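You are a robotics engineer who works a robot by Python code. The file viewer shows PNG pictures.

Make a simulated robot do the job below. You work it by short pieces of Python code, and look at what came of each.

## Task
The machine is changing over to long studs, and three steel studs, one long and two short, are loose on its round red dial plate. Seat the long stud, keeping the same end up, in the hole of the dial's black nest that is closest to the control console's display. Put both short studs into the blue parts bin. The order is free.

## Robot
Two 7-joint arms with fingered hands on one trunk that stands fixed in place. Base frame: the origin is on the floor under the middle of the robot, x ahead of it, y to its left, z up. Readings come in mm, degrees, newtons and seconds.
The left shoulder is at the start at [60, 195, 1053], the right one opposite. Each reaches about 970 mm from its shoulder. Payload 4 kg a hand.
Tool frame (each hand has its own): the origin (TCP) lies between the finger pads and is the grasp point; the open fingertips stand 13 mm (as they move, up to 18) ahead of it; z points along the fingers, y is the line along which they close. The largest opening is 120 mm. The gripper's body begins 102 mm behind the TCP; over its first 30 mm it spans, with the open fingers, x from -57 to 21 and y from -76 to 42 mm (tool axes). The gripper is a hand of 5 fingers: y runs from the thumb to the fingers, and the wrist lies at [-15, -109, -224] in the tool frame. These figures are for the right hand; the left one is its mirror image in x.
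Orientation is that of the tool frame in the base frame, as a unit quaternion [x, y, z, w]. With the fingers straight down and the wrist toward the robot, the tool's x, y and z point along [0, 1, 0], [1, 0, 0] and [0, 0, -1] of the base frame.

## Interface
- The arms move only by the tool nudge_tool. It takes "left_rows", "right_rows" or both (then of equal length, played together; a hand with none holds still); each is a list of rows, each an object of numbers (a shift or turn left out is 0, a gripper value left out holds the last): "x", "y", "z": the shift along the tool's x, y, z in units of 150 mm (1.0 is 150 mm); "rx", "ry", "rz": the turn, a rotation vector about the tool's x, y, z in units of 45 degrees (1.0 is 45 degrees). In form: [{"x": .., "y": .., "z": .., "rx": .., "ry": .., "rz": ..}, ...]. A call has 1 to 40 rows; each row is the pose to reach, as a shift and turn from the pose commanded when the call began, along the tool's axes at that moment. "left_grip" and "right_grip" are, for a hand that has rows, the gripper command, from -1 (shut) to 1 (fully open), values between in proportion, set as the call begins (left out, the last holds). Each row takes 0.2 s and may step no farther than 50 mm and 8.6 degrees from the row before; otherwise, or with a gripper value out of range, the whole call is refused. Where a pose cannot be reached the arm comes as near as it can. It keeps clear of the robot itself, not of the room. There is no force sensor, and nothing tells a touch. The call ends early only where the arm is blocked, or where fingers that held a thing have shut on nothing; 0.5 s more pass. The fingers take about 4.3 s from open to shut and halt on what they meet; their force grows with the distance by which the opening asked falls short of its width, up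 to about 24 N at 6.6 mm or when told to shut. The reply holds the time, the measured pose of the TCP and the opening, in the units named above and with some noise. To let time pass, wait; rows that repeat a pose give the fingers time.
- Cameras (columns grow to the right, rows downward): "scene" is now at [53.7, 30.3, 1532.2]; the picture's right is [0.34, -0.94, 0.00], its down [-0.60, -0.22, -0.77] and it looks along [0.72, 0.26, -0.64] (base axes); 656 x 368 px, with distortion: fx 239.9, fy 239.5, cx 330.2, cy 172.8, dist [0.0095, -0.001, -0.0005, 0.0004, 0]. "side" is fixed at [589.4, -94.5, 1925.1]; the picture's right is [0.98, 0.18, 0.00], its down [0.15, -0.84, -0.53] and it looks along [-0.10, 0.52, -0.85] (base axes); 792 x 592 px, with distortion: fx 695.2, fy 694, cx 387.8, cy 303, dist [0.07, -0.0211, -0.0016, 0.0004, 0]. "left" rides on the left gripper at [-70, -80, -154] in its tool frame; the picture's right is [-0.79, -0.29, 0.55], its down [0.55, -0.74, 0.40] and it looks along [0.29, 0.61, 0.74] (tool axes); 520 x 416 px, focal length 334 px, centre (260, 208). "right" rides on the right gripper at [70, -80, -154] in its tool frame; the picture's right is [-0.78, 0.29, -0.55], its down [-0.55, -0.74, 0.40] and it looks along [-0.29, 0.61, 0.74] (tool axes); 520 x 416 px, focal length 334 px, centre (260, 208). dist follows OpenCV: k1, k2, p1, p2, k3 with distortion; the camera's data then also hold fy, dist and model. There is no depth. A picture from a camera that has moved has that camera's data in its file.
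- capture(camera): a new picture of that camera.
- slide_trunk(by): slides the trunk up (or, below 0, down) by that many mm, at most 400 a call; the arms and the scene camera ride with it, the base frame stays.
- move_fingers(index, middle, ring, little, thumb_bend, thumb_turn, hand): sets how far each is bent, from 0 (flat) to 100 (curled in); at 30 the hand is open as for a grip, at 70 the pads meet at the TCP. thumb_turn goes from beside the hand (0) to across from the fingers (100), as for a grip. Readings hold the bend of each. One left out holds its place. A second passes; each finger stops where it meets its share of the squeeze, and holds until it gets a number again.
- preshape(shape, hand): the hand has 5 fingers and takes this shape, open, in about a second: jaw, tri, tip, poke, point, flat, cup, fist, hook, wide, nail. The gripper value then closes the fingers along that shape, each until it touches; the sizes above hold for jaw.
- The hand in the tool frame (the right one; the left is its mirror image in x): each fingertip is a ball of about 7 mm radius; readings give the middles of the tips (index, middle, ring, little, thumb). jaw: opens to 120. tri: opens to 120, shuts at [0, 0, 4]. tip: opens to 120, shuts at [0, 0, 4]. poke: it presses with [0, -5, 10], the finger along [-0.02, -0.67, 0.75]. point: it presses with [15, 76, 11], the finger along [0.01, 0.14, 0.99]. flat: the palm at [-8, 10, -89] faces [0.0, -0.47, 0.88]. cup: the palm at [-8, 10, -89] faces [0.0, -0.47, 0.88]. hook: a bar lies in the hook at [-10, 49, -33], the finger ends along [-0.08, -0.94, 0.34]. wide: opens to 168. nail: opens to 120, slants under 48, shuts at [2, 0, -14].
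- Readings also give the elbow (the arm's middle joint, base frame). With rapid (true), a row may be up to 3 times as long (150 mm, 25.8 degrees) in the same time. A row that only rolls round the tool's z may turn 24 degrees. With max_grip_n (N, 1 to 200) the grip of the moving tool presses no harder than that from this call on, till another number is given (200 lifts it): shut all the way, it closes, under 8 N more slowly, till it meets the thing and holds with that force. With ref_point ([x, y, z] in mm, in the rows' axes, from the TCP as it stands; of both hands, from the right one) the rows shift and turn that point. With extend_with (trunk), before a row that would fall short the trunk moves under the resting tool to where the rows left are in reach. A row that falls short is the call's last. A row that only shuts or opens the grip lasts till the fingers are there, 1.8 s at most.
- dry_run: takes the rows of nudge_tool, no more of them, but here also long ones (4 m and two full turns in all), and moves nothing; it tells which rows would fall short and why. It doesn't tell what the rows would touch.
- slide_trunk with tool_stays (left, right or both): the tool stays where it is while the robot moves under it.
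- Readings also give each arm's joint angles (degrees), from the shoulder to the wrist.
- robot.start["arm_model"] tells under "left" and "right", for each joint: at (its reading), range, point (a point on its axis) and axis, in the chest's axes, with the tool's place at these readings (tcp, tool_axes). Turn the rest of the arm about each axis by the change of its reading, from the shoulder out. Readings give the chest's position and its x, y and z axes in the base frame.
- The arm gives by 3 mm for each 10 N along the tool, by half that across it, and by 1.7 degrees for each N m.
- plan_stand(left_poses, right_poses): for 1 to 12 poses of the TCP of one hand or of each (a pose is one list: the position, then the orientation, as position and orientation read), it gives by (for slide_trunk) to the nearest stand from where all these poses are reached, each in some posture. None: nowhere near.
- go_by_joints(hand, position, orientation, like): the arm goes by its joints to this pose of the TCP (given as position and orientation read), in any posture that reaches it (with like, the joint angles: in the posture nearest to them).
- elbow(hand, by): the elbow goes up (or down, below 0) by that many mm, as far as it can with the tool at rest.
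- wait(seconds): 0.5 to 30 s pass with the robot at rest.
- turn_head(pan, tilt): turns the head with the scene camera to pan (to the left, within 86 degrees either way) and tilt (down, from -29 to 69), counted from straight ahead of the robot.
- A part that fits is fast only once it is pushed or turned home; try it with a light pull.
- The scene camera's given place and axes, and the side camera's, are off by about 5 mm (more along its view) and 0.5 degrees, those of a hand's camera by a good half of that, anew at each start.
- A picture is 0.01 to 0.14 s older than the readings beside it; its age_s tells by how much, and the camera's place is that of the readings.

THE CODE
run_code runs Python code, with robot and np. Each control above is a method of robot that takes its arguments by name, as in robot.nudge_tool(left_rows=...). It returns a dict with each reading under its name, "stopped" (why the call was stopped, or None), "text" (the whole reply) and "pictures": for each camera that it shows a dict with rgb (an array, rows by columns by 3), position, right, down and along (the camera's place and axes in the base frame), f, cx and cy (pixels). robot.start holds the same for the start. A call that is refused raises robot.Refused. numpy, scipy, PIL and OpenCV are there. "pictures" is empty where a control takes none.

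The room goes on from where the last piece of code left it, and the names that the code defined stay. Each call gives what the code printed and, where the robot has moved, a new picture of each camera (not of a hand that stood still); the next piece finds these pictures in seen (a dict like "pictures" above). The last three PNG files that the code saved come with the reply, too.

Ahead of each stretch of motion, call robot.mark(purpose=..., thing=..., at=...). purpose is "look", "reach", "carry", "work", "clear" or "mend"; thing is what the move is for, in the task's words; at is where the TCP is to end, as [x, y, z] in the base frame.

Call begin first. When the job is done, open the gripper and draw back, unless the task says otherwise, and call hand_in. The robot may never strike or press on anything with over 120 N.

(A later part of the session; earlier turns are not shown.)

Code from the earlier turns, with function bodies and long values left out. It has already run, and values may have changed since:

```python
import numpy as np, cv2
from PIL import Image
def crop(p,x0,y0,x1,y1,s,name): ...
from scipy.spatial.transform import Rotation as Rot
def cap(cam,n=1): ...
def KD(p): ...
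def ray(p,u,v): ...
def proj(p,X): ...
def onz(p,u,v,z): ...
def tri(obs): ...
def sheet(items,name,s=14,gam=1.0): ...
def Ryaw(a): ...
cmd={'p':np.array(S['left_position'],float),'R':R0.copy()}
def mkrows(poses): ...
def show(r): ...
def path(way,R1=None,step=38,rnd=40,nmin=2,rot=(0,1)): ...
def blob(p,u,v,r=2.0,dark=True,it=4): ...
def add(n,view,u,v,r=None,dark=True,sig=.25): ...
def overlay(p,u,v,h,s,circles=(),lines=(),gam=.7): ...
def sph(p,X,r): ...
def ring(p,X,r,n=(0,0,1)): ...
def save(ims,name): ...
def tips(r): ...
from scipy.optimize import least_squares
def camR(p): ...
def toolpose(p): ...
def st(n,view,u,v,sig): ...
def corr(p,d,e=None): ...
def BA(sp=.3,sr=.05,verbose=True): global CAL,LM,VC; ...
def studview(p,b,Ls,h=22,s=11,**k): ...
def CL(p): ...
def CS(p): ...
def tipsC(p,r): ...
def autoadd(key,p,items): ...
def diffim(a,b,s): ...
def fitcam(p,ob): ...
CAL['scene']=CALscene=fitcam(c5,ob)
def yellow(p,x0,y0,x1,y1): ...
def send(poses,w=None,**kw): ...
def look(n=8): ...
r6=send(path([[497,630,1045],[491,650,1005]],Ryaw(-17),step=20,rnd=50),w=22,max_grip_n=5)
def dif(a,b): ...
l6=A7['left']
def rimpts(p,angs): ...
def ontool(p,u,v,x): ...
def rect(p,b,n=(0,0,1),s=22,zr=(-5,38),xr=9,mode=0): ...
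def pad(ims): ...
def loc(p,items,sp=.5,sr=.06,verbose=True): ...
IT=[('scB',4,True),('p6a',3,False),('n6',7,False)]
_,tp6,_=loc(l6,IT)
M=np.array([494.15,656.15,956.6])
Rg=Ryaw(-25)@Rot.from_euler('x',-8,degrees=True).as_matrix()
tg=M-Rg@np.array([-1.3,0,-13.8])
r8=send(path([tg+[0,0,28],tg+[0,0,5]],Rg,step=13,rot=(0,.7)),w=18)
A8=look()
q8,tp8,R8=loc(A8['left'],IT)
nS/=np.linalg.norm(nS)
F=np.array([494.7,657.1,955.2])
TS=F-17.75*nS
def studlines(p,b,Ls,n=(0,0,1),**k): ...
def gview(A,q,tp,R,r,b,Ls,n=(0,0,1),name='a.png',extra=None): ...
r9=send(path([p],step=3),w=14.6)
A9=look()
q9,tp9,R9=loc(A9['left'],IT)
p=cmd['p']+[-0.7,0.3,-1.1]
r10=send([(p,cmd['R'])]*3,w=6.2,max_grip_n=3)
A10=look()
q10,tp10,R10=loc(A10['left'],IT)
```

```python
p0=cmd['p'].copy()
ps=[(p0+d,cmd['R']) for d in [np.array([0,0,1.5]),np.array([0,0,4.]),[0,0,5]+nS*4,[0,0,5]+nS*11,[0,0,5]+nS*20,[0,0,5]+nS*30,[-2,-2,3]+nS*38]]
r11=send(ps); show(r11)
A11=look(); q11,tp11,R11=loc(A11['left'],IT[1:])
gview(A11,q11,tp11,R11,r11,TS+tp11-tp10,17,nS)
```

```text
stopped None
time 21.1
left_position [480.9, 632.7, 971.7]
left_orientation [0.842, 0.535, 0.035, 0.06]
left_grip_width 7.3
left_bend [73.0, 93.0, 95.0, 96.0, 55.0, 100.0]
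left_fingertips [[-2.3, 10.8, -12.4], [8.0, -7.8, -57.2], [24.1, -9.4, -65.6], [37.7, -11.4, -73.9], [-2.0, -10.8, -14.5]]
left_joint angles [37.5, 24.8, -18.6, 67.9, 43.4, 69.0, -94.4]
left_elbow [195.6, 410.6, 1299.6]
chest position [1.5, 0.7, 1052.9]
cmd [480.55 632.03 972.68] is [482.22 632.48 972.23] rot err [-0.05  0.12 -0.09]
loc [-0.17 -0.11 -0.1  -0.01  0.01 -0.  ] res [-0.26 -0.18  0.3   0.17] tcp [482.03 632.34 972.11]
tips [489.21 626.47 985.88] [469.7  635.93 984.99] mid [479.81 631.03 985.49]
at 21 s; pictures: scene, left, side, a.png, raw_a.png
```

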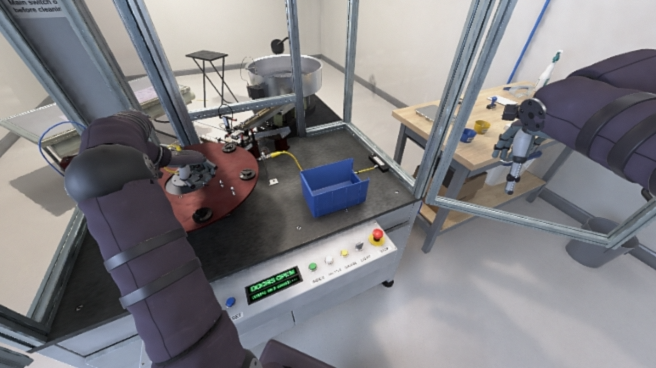

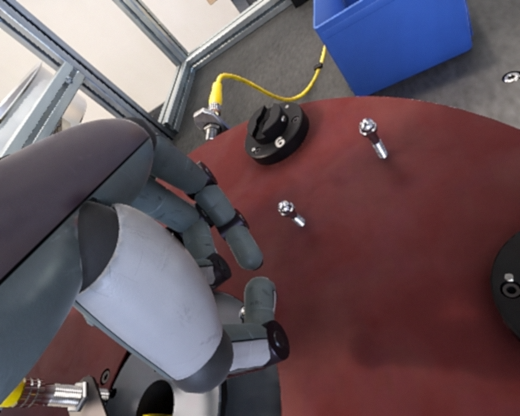

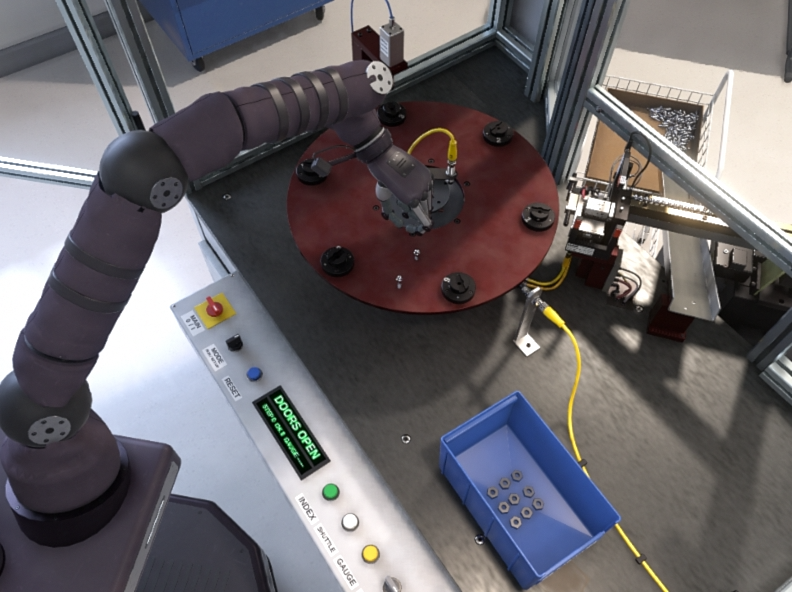

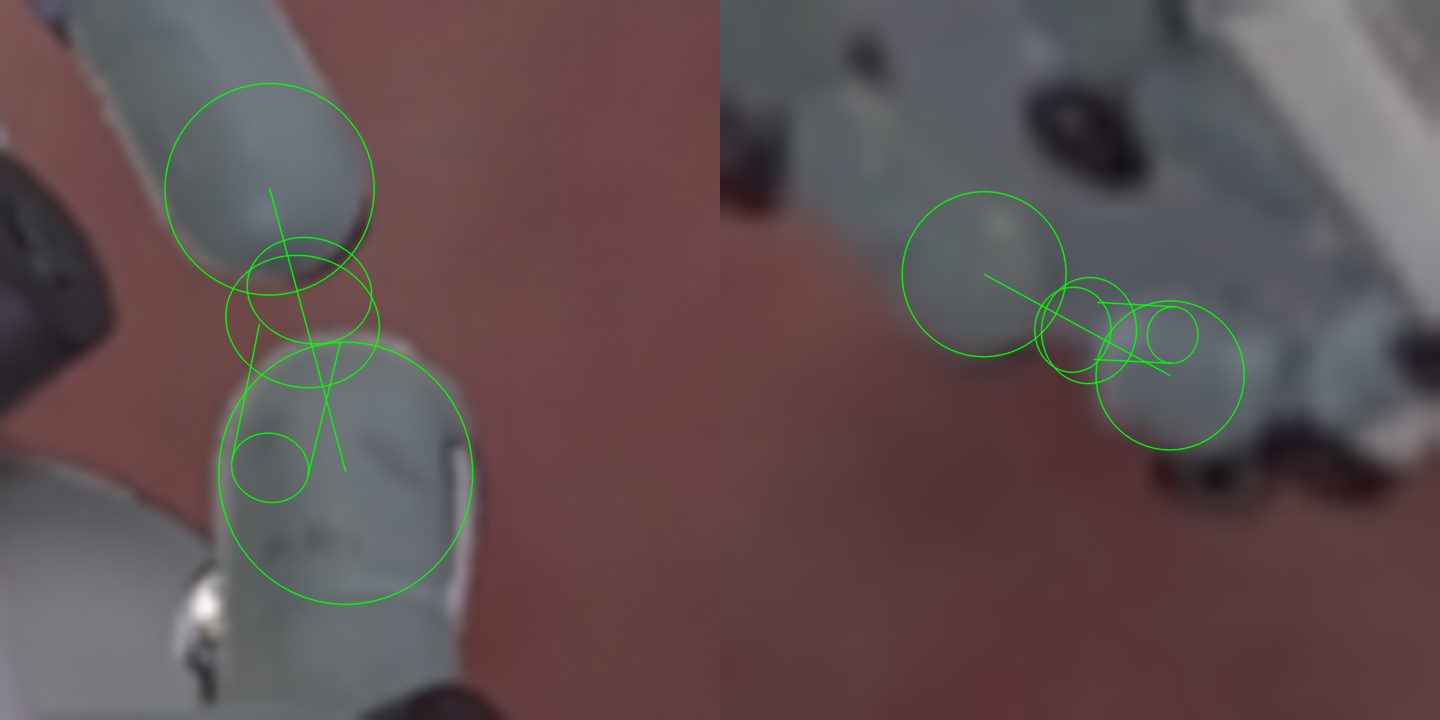

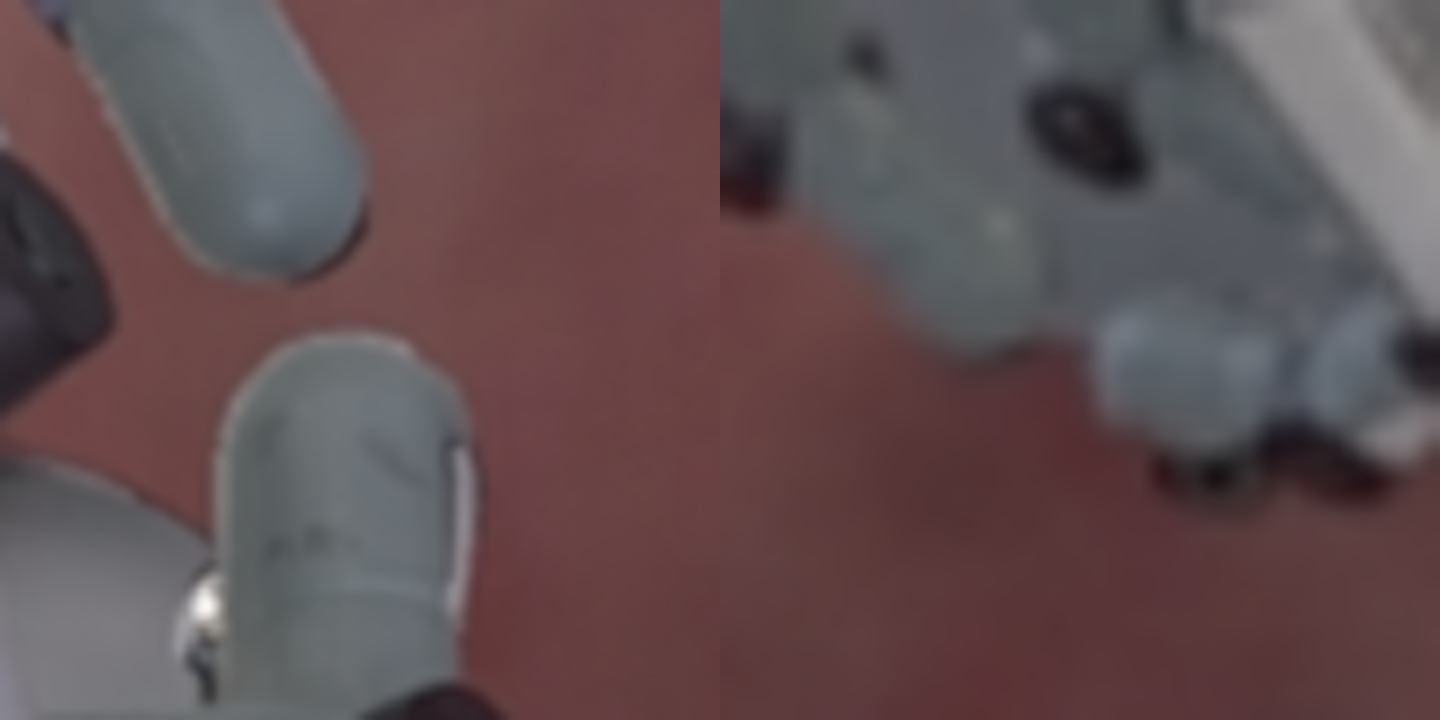

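```python
qc=corr(A11['scene'],CALscene)
ims=[overlay(p,*proj(p,F)[0].round(),h,s,lines=studlines(p,TS,17,n=nS)) for p,h,s in [(q11,22,12),(CS(A11['side']),11,24),(qc,11,24)]]
ims2=[overlay(p,*proj(p,F)[0].round(),h,s) for p,h,s in [(q11,22,12),(CS(A11['side']),11,24),(qc,11,24)]]
Image.fromarray(np.vstack([np.hstack(ims),np.hstack(ims2)])).save('a.png')
vs=[(q8,'Lb'),(q9,'Lb'),(q10,'Lb'),(q11,'Lb')]
save(pad([rect(p,LM[k]) for p,k in vs]),'b.png')
vs=[(q8,'S1b'),(q9,'S1b'),(q10,'S1b'),(q11,'S1b')]
save(pad([rect(p,LM[k]) for p,k in vs]),'c.png')
```

```text
at 21 s; pictures: a.png, b.png, c.png
```

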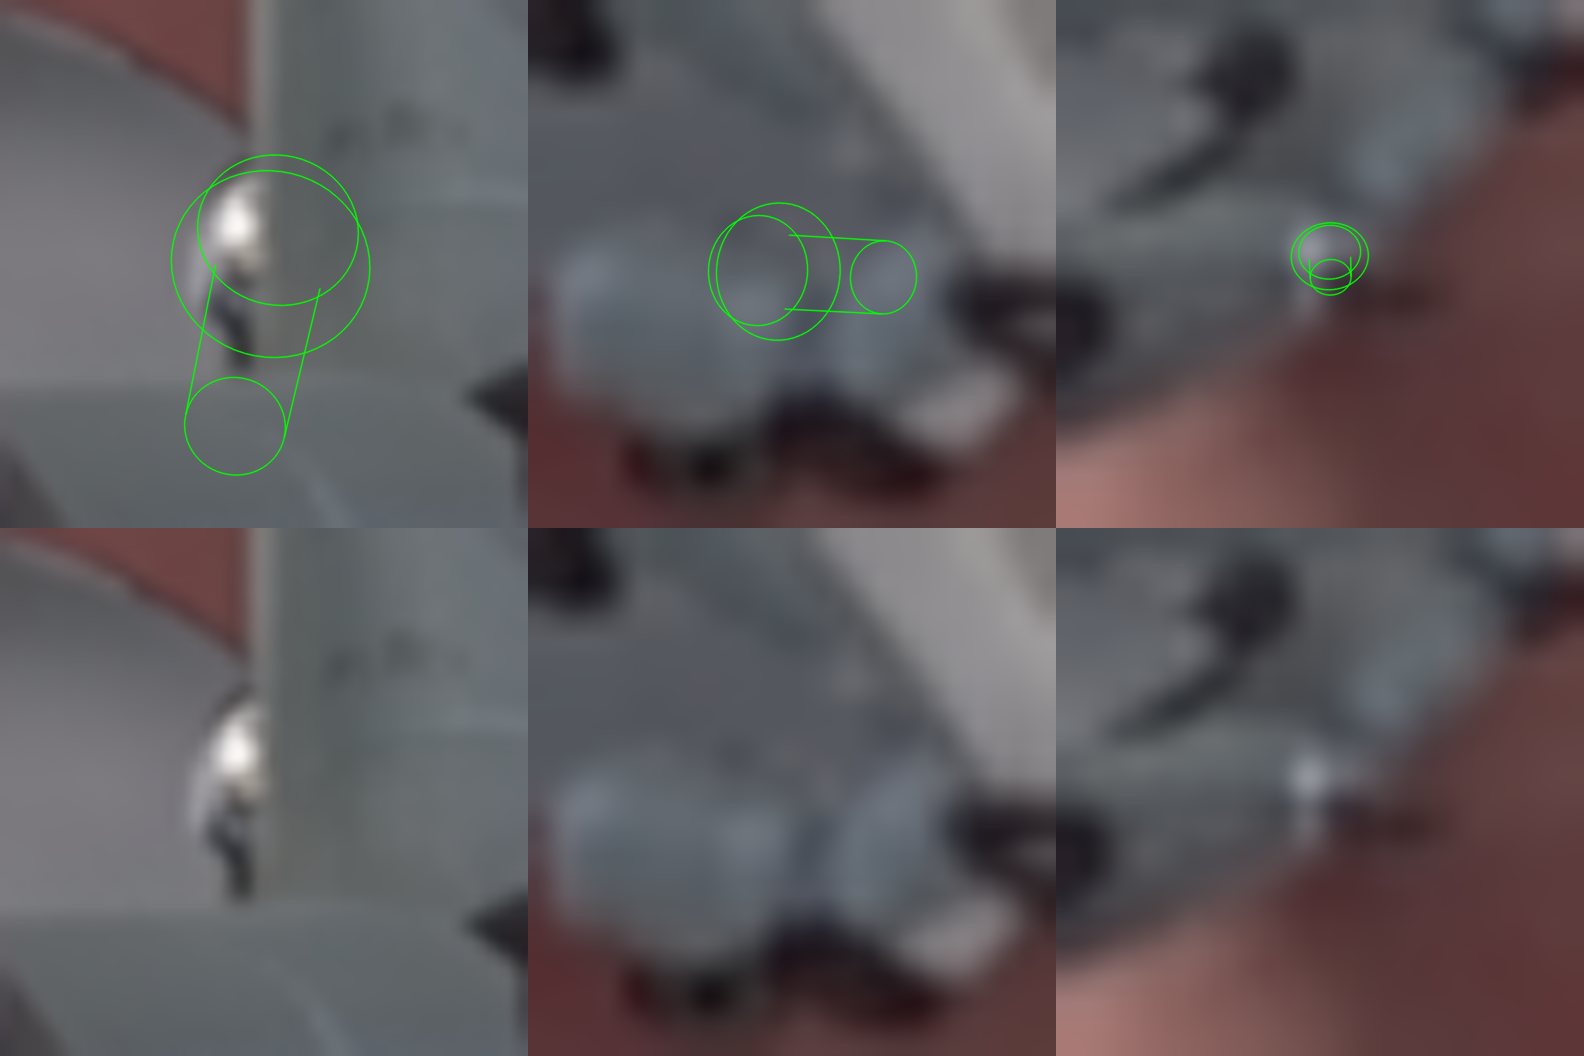

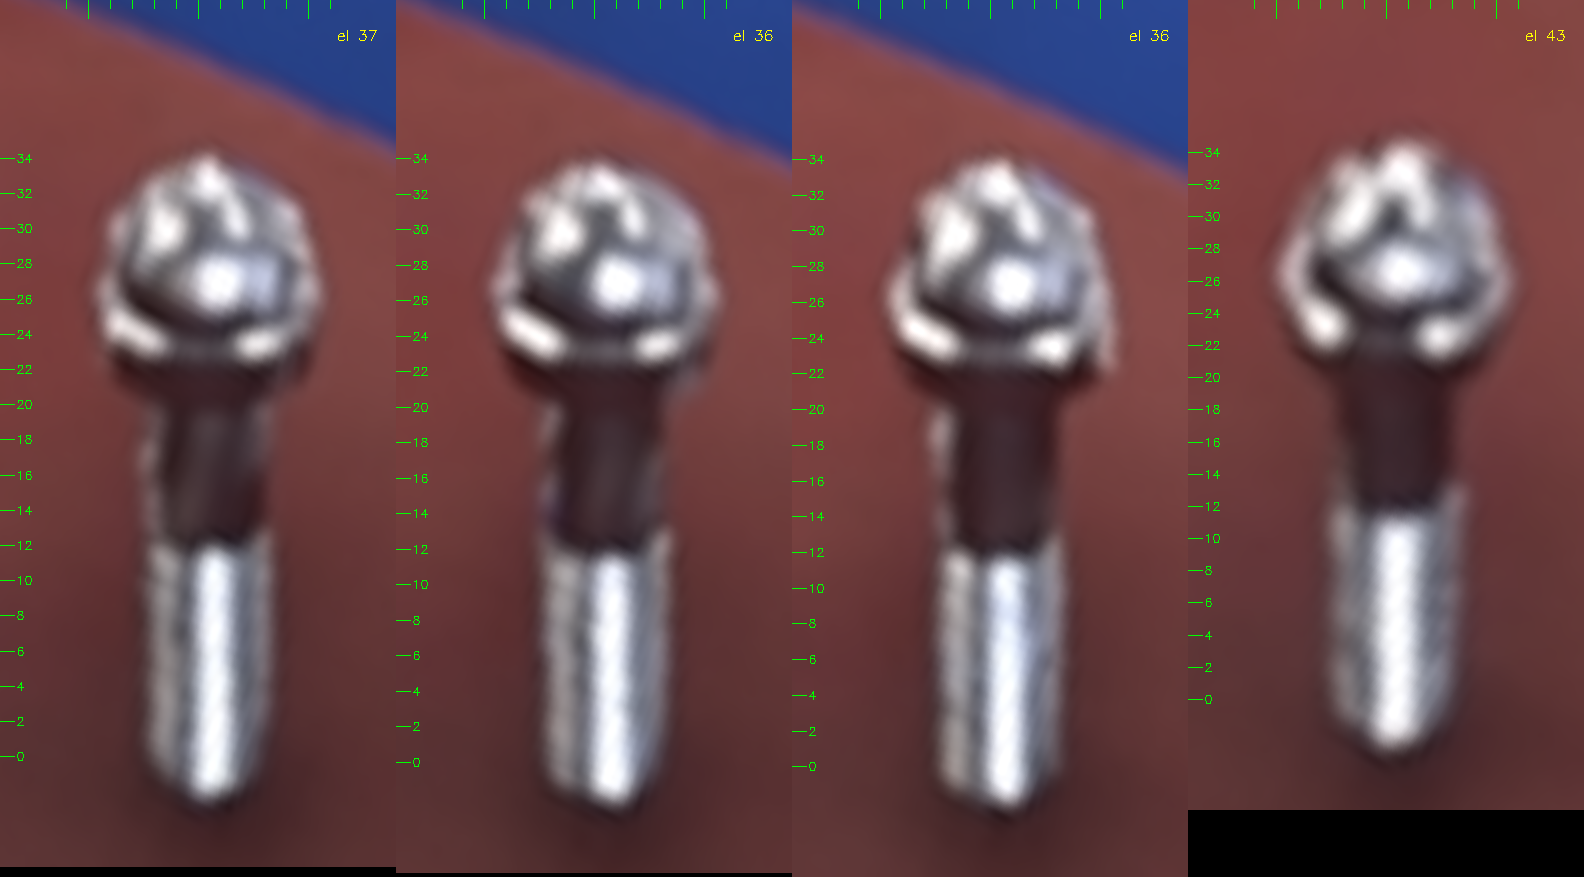

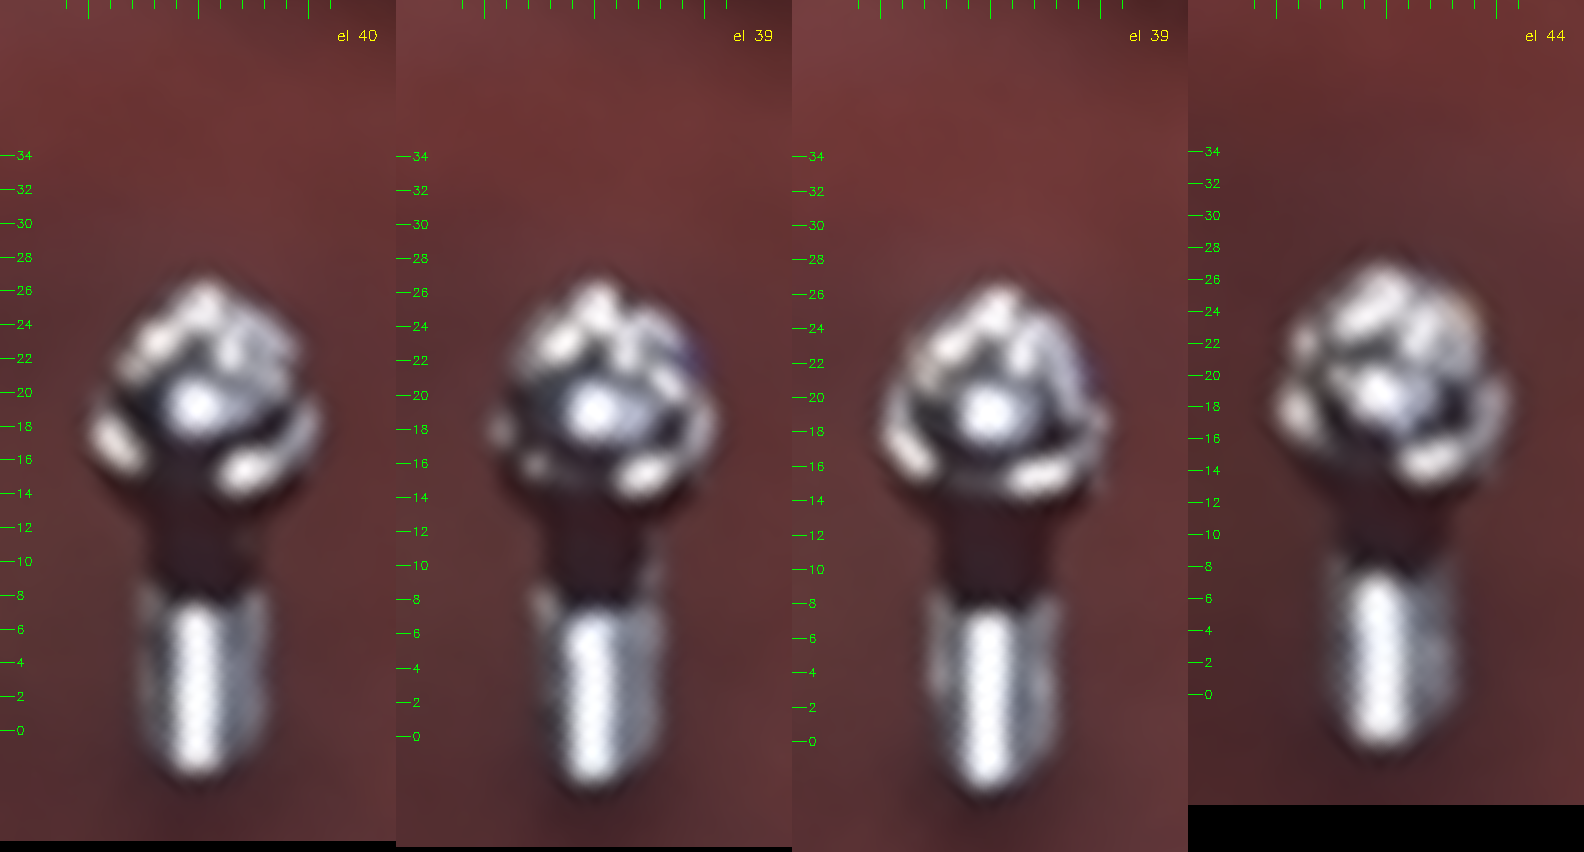

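```python
def grid(a,step):
    a=a.copy(); a[::step,:,1]=200; a[:,::step,1]=200; return a
save([grid(overlay(A['left'],258,285,50,8,gam=.55)[:,200:650],80) for A in (A8,A9,A10,A11)],'a.png')
def flow(A,B,box):
    x0,y0,x1,y1=box; f=lambda X: cv2.GaussianBlur(((X['rgbf'][...,0]-X['rgbf'][...,1])/(X['rgbf'].sum(2)+10))[y0:y1,x0:x1].astype(np.float32),(0,0),1)
    W=np.eye(2,3,dtype=np.float32); cc,W=cv2.findTransformECC(f(A),f(B),W,cv2.MOTION_TRANSLATION); return W[:,2],round(cc,2)
save([overlay(A['side'],412,215,32,7,gam=.55) for A in (A8,A9,A10,A11)],'b.png')
save([overlay(A['left'],220,350,60,7,gam=.55) for A in (A10,A11)],'c.png')
for r in (r6,r8,r9,r10,r11): print(r['left_grip_width'],r['left_fingertips'][0],r['left_fingertips'][4],r['left_joint angles'])
```

```text
22.5 [-0.7, 17.8, -13.2] [-0.9, -19.2, -14.2] [29.7, 25.2, -24.4, 63.1, 34.8, 67.2, -79.2]
18.2 [-0.7, 16.4, -12.9] [-0.6, -17.2, -15.6] [40.4, 31.5, -17.9, 60.0, 45.0, 70.8, -94.6]
15.6 [-1.7, 15.0, -12.7] [-0.9, -14.0, -14.9] [40.5, 31.8, -17.8, 60.0, 45.1, 70.5, -94.8]
11.1 [-1.8, 11.1, -13.5] [-0.8, -12.2, -16.0] [40.7, 31.8, -17.8, 60.0, 45.1, 70.6, -94.9]
7.3 [-2.3, 10.8, -12.4] [-2.0, -10.8, -14.5] [37.5, 24.8, -18.6, 67.9, 43.4, 69.0, -94.4]
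at 21 s; pictures: a.png, b.png, c.png
```

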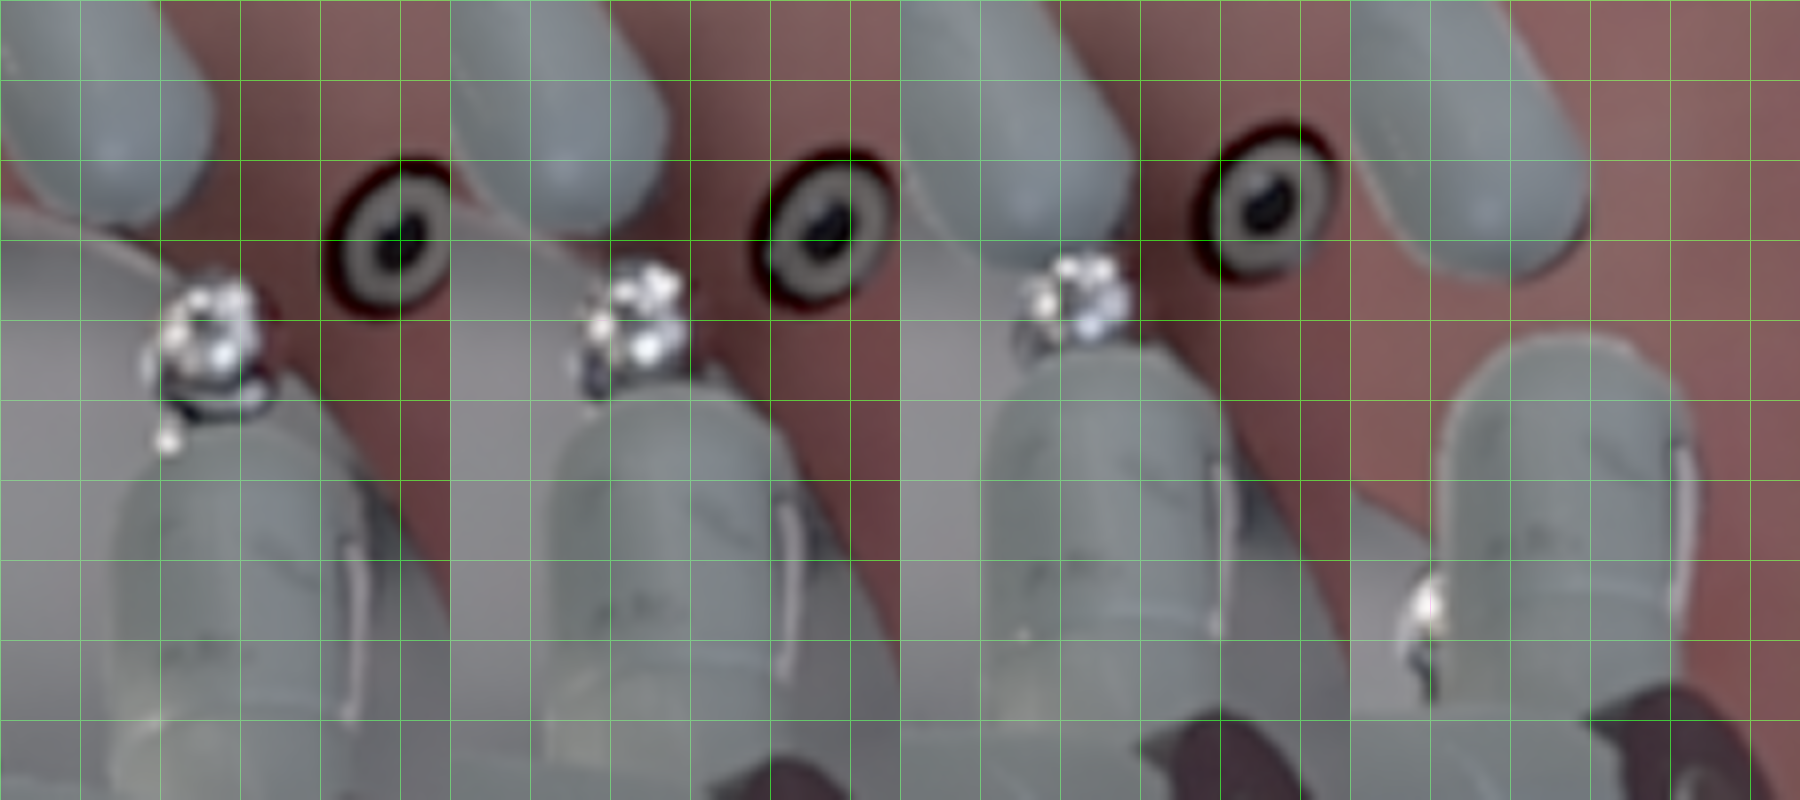

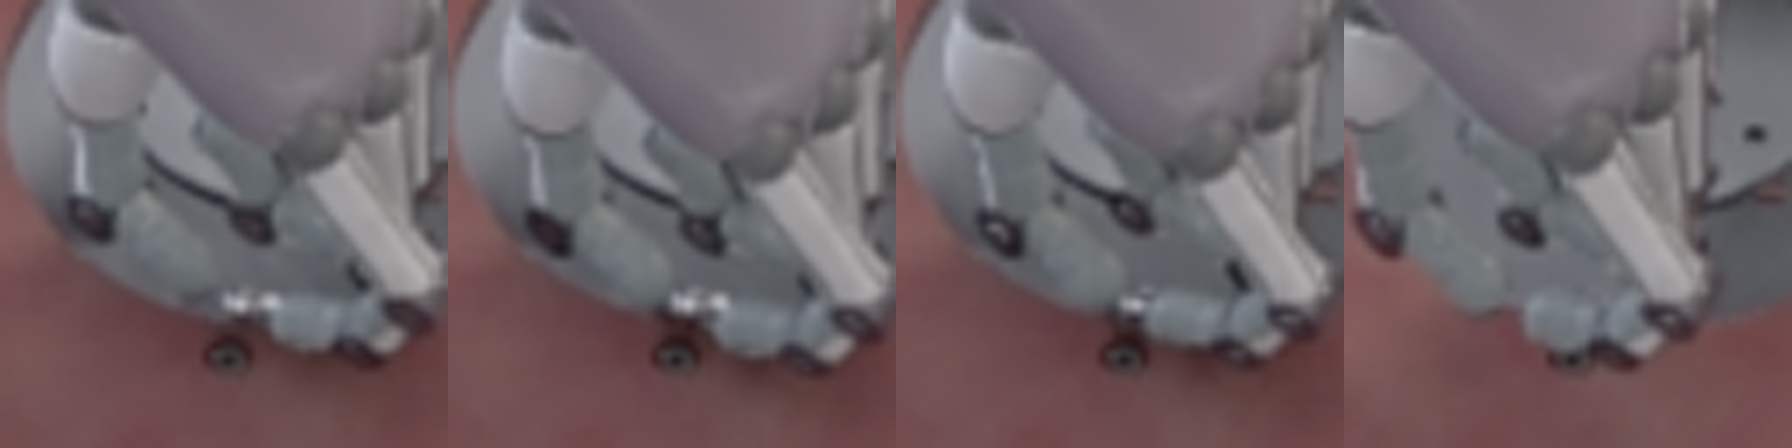

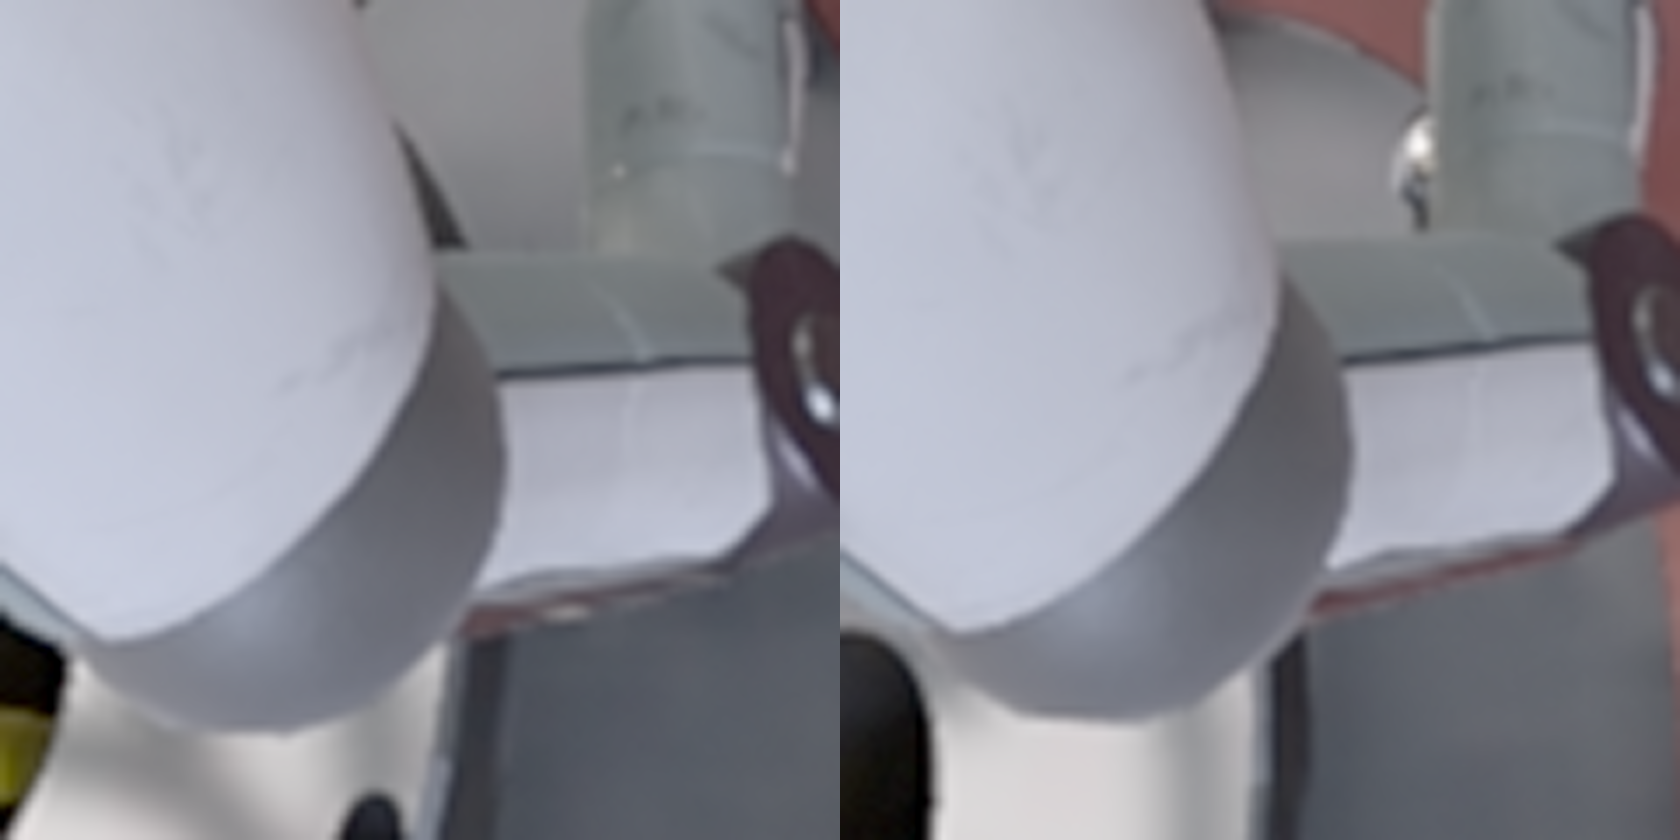

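```python
F=np.array([494.3,657.0,955.5]); TS=F-17.75*nS
M=np.array([494.1,656.7,956.2]); Rg=Ryaw(-27)@Rot.from_euler('x',-14,degrees=True).as_matrix()
tg=M-Rg@np.array([-2.1,0,-13.5]); print(tg)
robot.mark(purpose='mend',thing='short stud that fell on the dial',at=[float(x) for x in tg.round()])
c=tg-[0.4,0.45,-0.6]
r12=send(path([c+[0,0,24],c],Rg,step=9,rnd=14,rot=(0,.6)),w=18); show(r12)
A12=look(); q12,tp12,R12=loc(A12['left'],IT); print('want',tg)
gview(A12,q12,tp12,R12,r12,TS,17,nS,extra=lambda p:[sph(p,F+.7*nS,.3)])
```

```text
[497.96 657.09 943.1 ]
stopped None
time 22.9
left_position [497.2, 657.9, 942.1]
left_orientation [0.846, 0.52, 0.062, 0.103]
left_grip_width 17.6
left_bend [72.0, 93.0, 95.0, 96.0, 53.0, 100.0]
left_fingertips [[-0.7, 16.4, -12.8], [8.1, -8.3, -56.6], [24.1, -9.4, -65.6], [37.7, -11.4, -73.9], [-1.4, -17.1, -14.1]]
left_joint angles [45.3, 32.8, -14.8, 58.8, 50.3, 73.7, -99.5]
left_elbow [208.1, 440.4, 1256.7]
chest position [1.6, 0.9, 1052.9]
cmd [497.56 656.64 943.7 ] is [498.42 657.58 943.4 ] rot err [-0.15  0.19  0.2 ]
loc [-0.21 -0.42 -0.24 -0.    0.02 -0.04] res [-0.15 -0.09 -0.34 -0.3   0.64  0.36] tcp [498.17 657.07 943.12]
want [497.96 657.09 943.1 ]
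tips [509.35 650.7  959.49] [479.73 664.88 952.71] mid [494.89 657.61 956.19]
at 23 s; pictures: scene, left, side, a.png, raw_a.png
```

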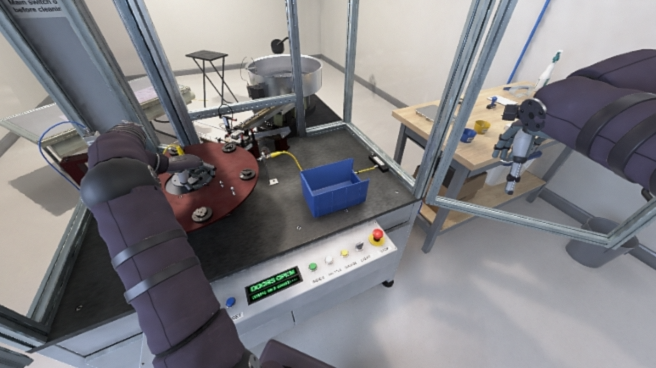

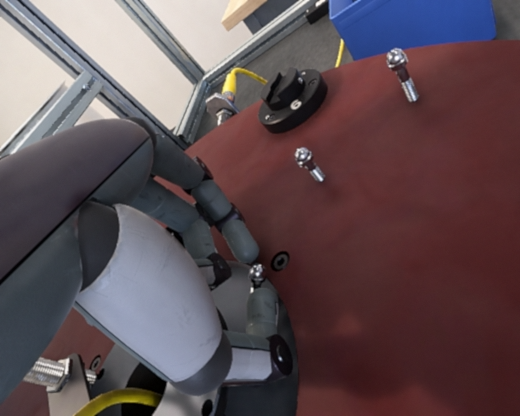

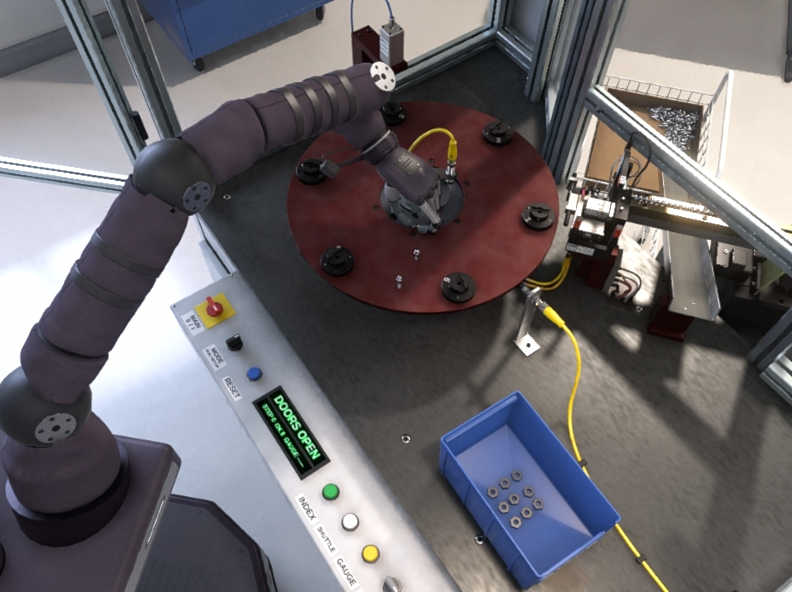

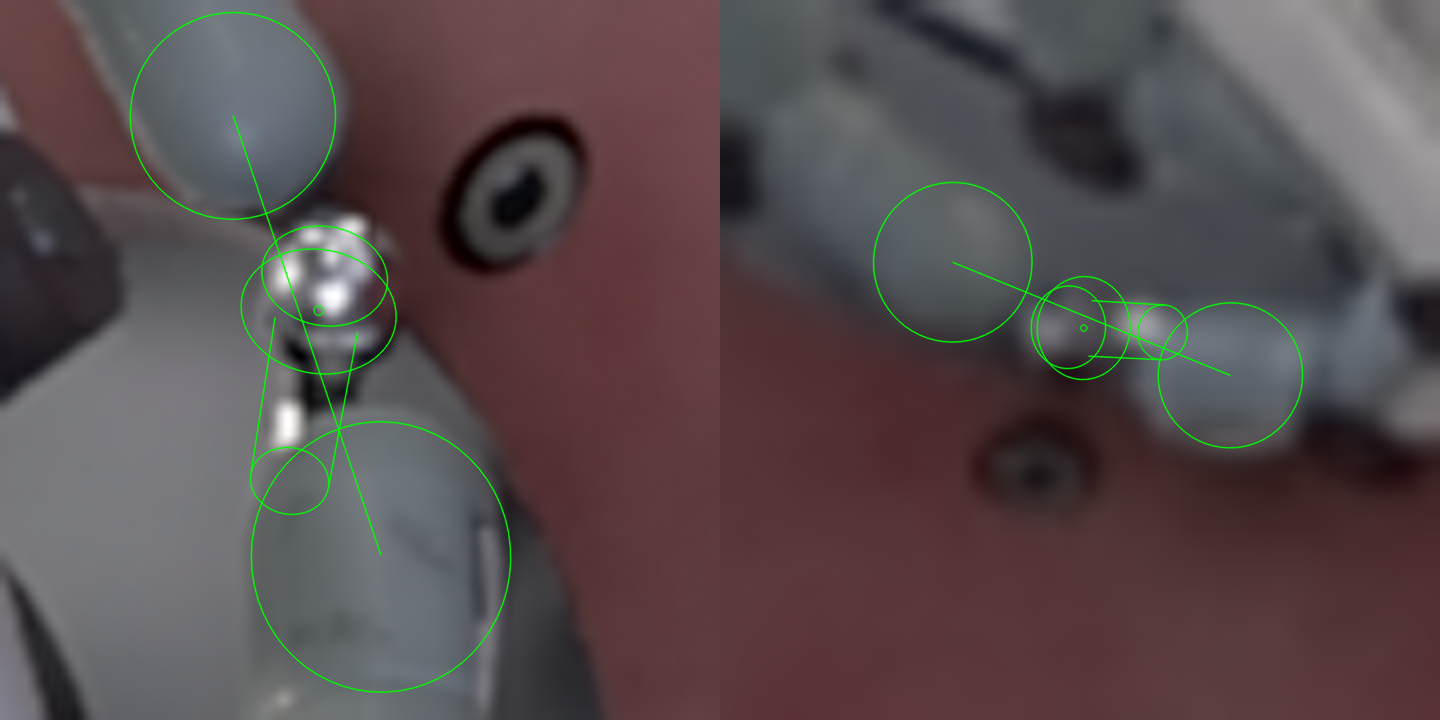

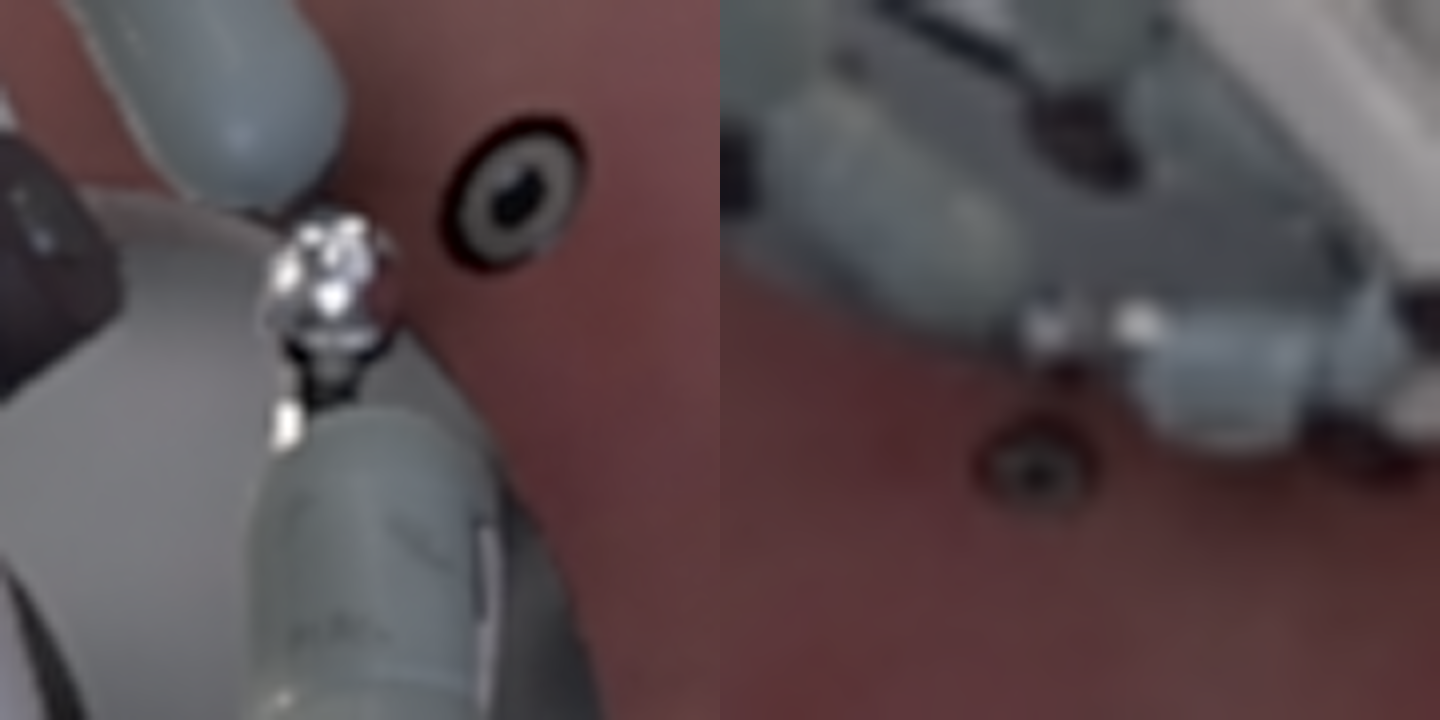

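```python
p=cmd['p']+[-0.5,-0.55,0.1]
r13=send([(p,cmd['R'])]*3,w=0,max_grip_n=4); show(r13)
A13=look(); q13,tp13,R13=loc(A13['left'],IT)
gview(A13,q13,tp13,R13,r13,TS,17,nS,extra=lambda p:[sph(p,F+.7*nS,.3)])
```

```text
stopped None
time 24.5
left_position [496.1, 658.3, 942.7]
left_orientation [0.846, 0.52, 0.062, 0.103]
left_grip_width 4.8
left_bend [74.0, 98.0, 100.0, 100.0, 53.0, 100.0]
left_fingertips [[-2.2, 7.9, -12.8], [7.5, -7.4, -65.0], [24.2, -8.3, -74.0], [37.1, -8.8, -80.0], [-1.0, -12.8, -13.9]]
left_joint angles [45.3, 32.7, -14.8, 59.0, 50.3, 73.8, -99.6]
left_elbow [210.5, 443.1, 1258.9]
chest position [1.4, 1.1, 1052.9]
cmd [497.06 656.09 943.8 ] is [496.4  658.23 943.27] rot err [-0.08  0.16  0.07]
loc [ 0.47 -0.85 -0.1  -0.02 -0.   -0.01] res [ 0.01 -0.32 -0.54 -0.15  0.57  0.39] tcp [496.88 657.32 943.18]
tips [500.   653.31 957.51] [482.39 663.59 953.6 ] mid [491.54 658.28 955.65]
at 25 s; pictures: scene, left, side, a.png, raw_a.png
```

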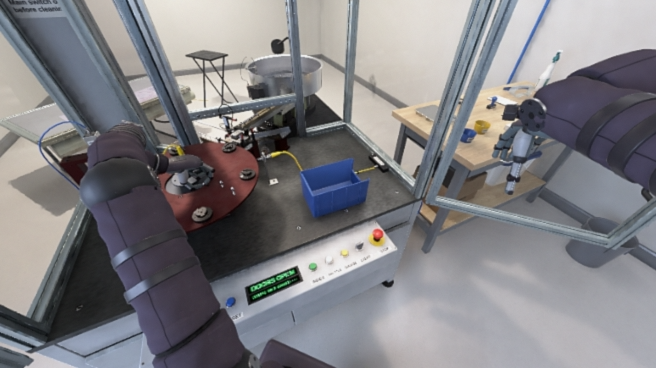

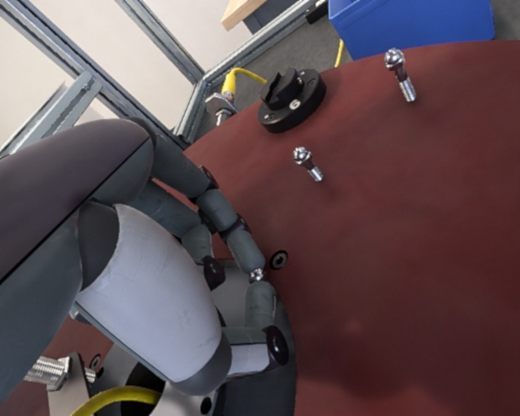

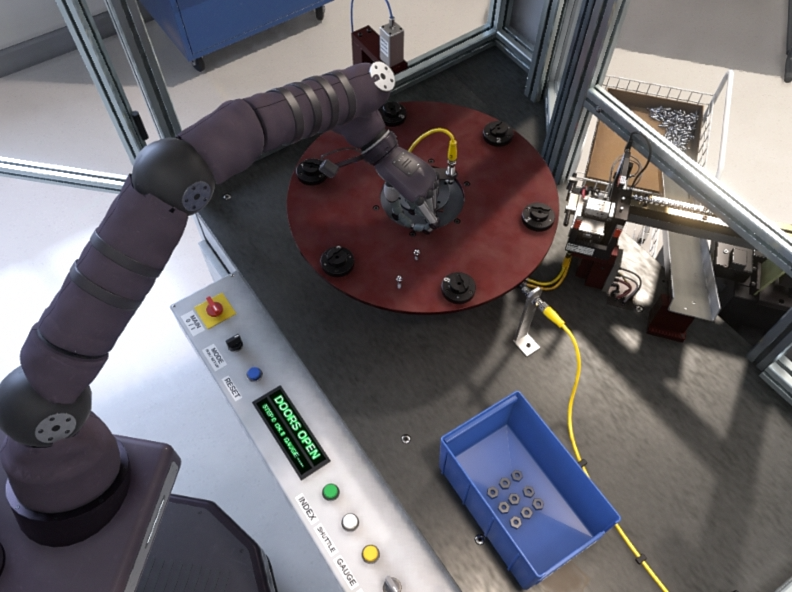

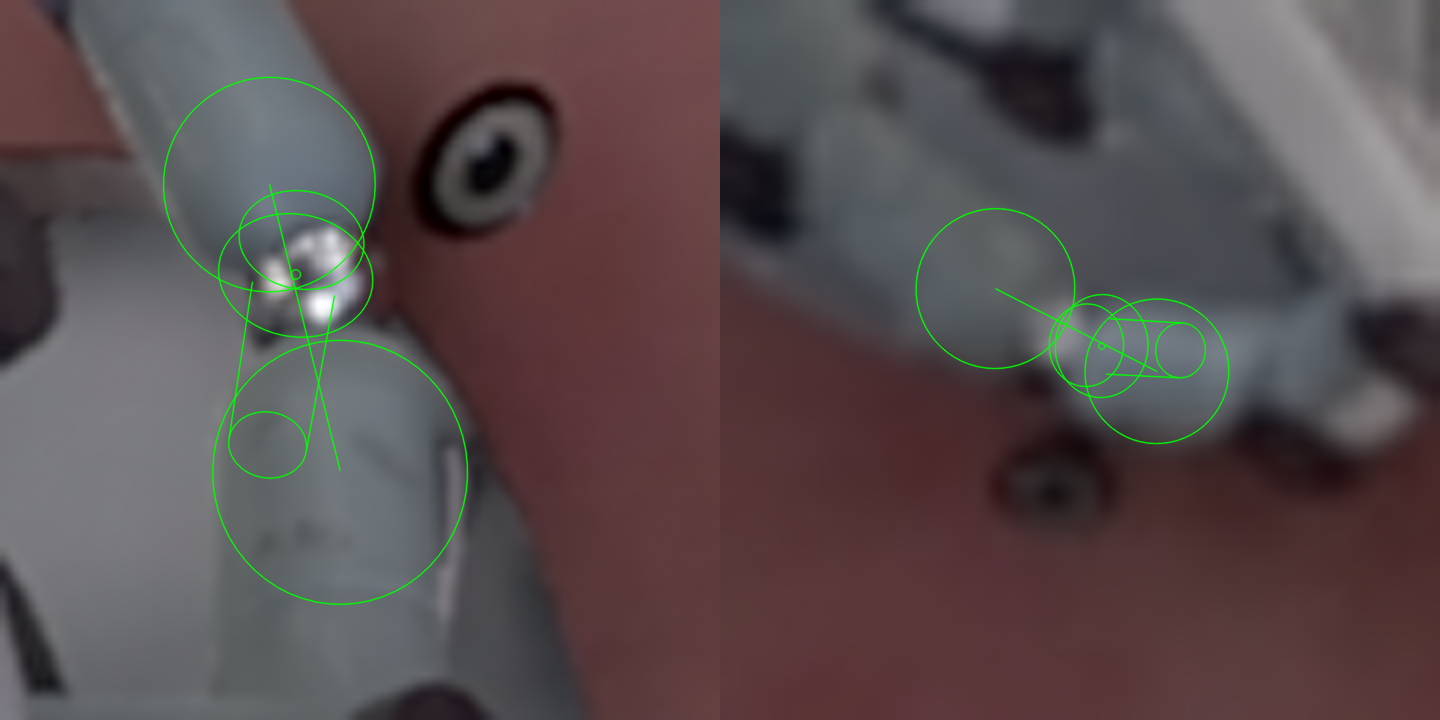

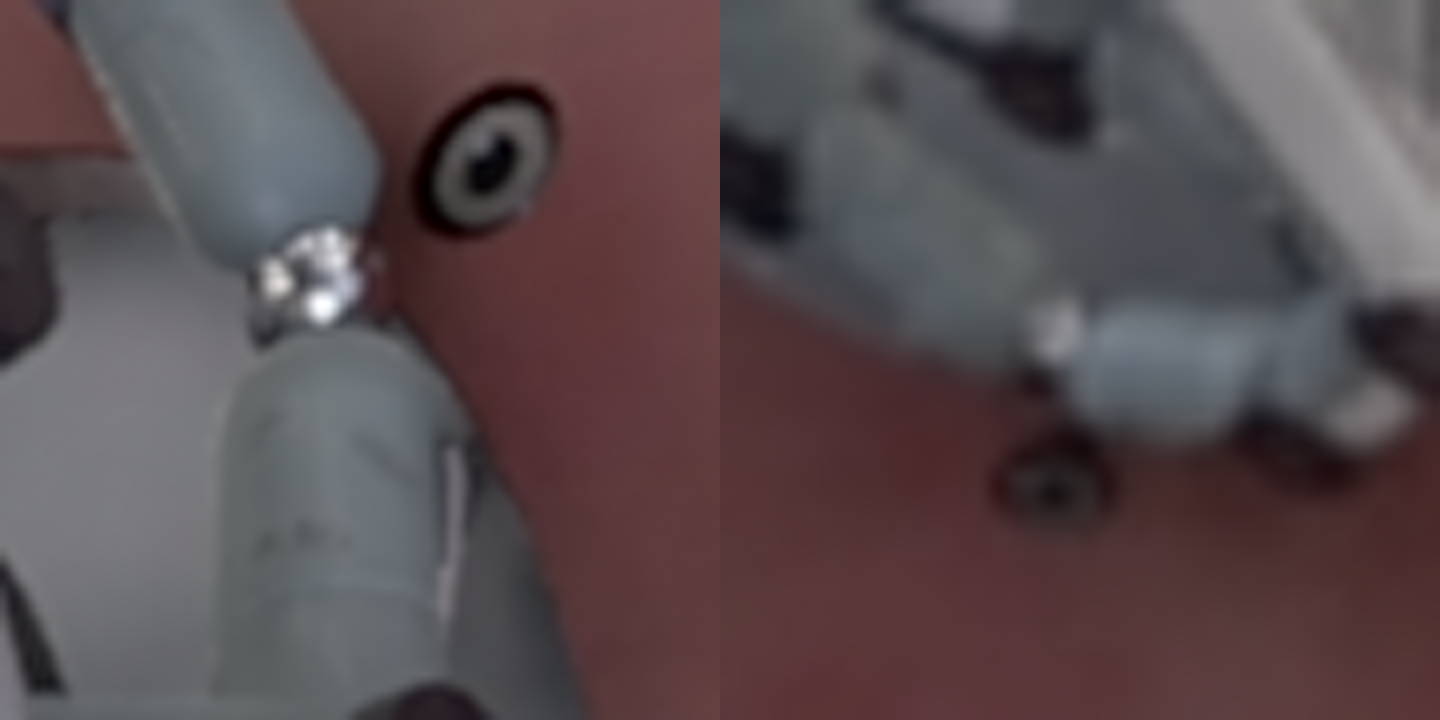

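```python
p0=cmd['p'].copy()
ps=[(p0+d,cmd['R']) for d in [np.array([0,0,2.5]),[0,0,4]+nS*5,[0,0,4]+nS*15,[-2,-2,3]+nS*27,[-6,-5,1]+nS*35]]
r14=send(ps,max_grip_n=3); show(r14)
A14=look(); q14,tp14,R14=loc(A14['left'],IT[1:])
gview(A14,q14,tp14,R14,r14,TS+tp14-tp13,17,nS)
save([grid(overlay(A['left'],258,280,30,14,gam=.6),70) for A in (A13,A14)],'b.png')
```

```text
stopped None
time 26.0
left_position [480.0, 630.3, 967.3]
left_orientation [0.846, 0.52, 0.063, 0.103]
left_grip_width 4.5
left_bend [74.0, 97.0, 99.0, 100.0, 53.0, 100.0]
left_fingertips [[-2.2, 7.9, -12.8], [7.7, -6.4, -64.6], [24.0, -7.5, -72.6], [37.1, -8.8, -80.0], [-2.5, -11.9, -14.8]]
left_joint angles [41.2, 25.7, -17.8, 68.1, 50.4, 72.2, -100.8]
left_elbow [192.6, 420.9, 1291.6]
chest position [1.5, 0.8, 1052.4]
cmd [478.82 630.1  969.99] is [481.   630.35 967.2 ] rot err [-0.06  0.2   0.14]
loc [-0.21 -0.47  0.01 -0.03 -0.   -0.02] res [-0.55 -0.31  0.62  0.2 ] tcp [480.8  629.76 967.21]
tips [483.93 625.76 981.54] [466.22 634.39 978.73] mid [475.42 629.9  980.23]
at 26 s; pictures: scene, left, side, a.png, raw_a.png, b.png
```

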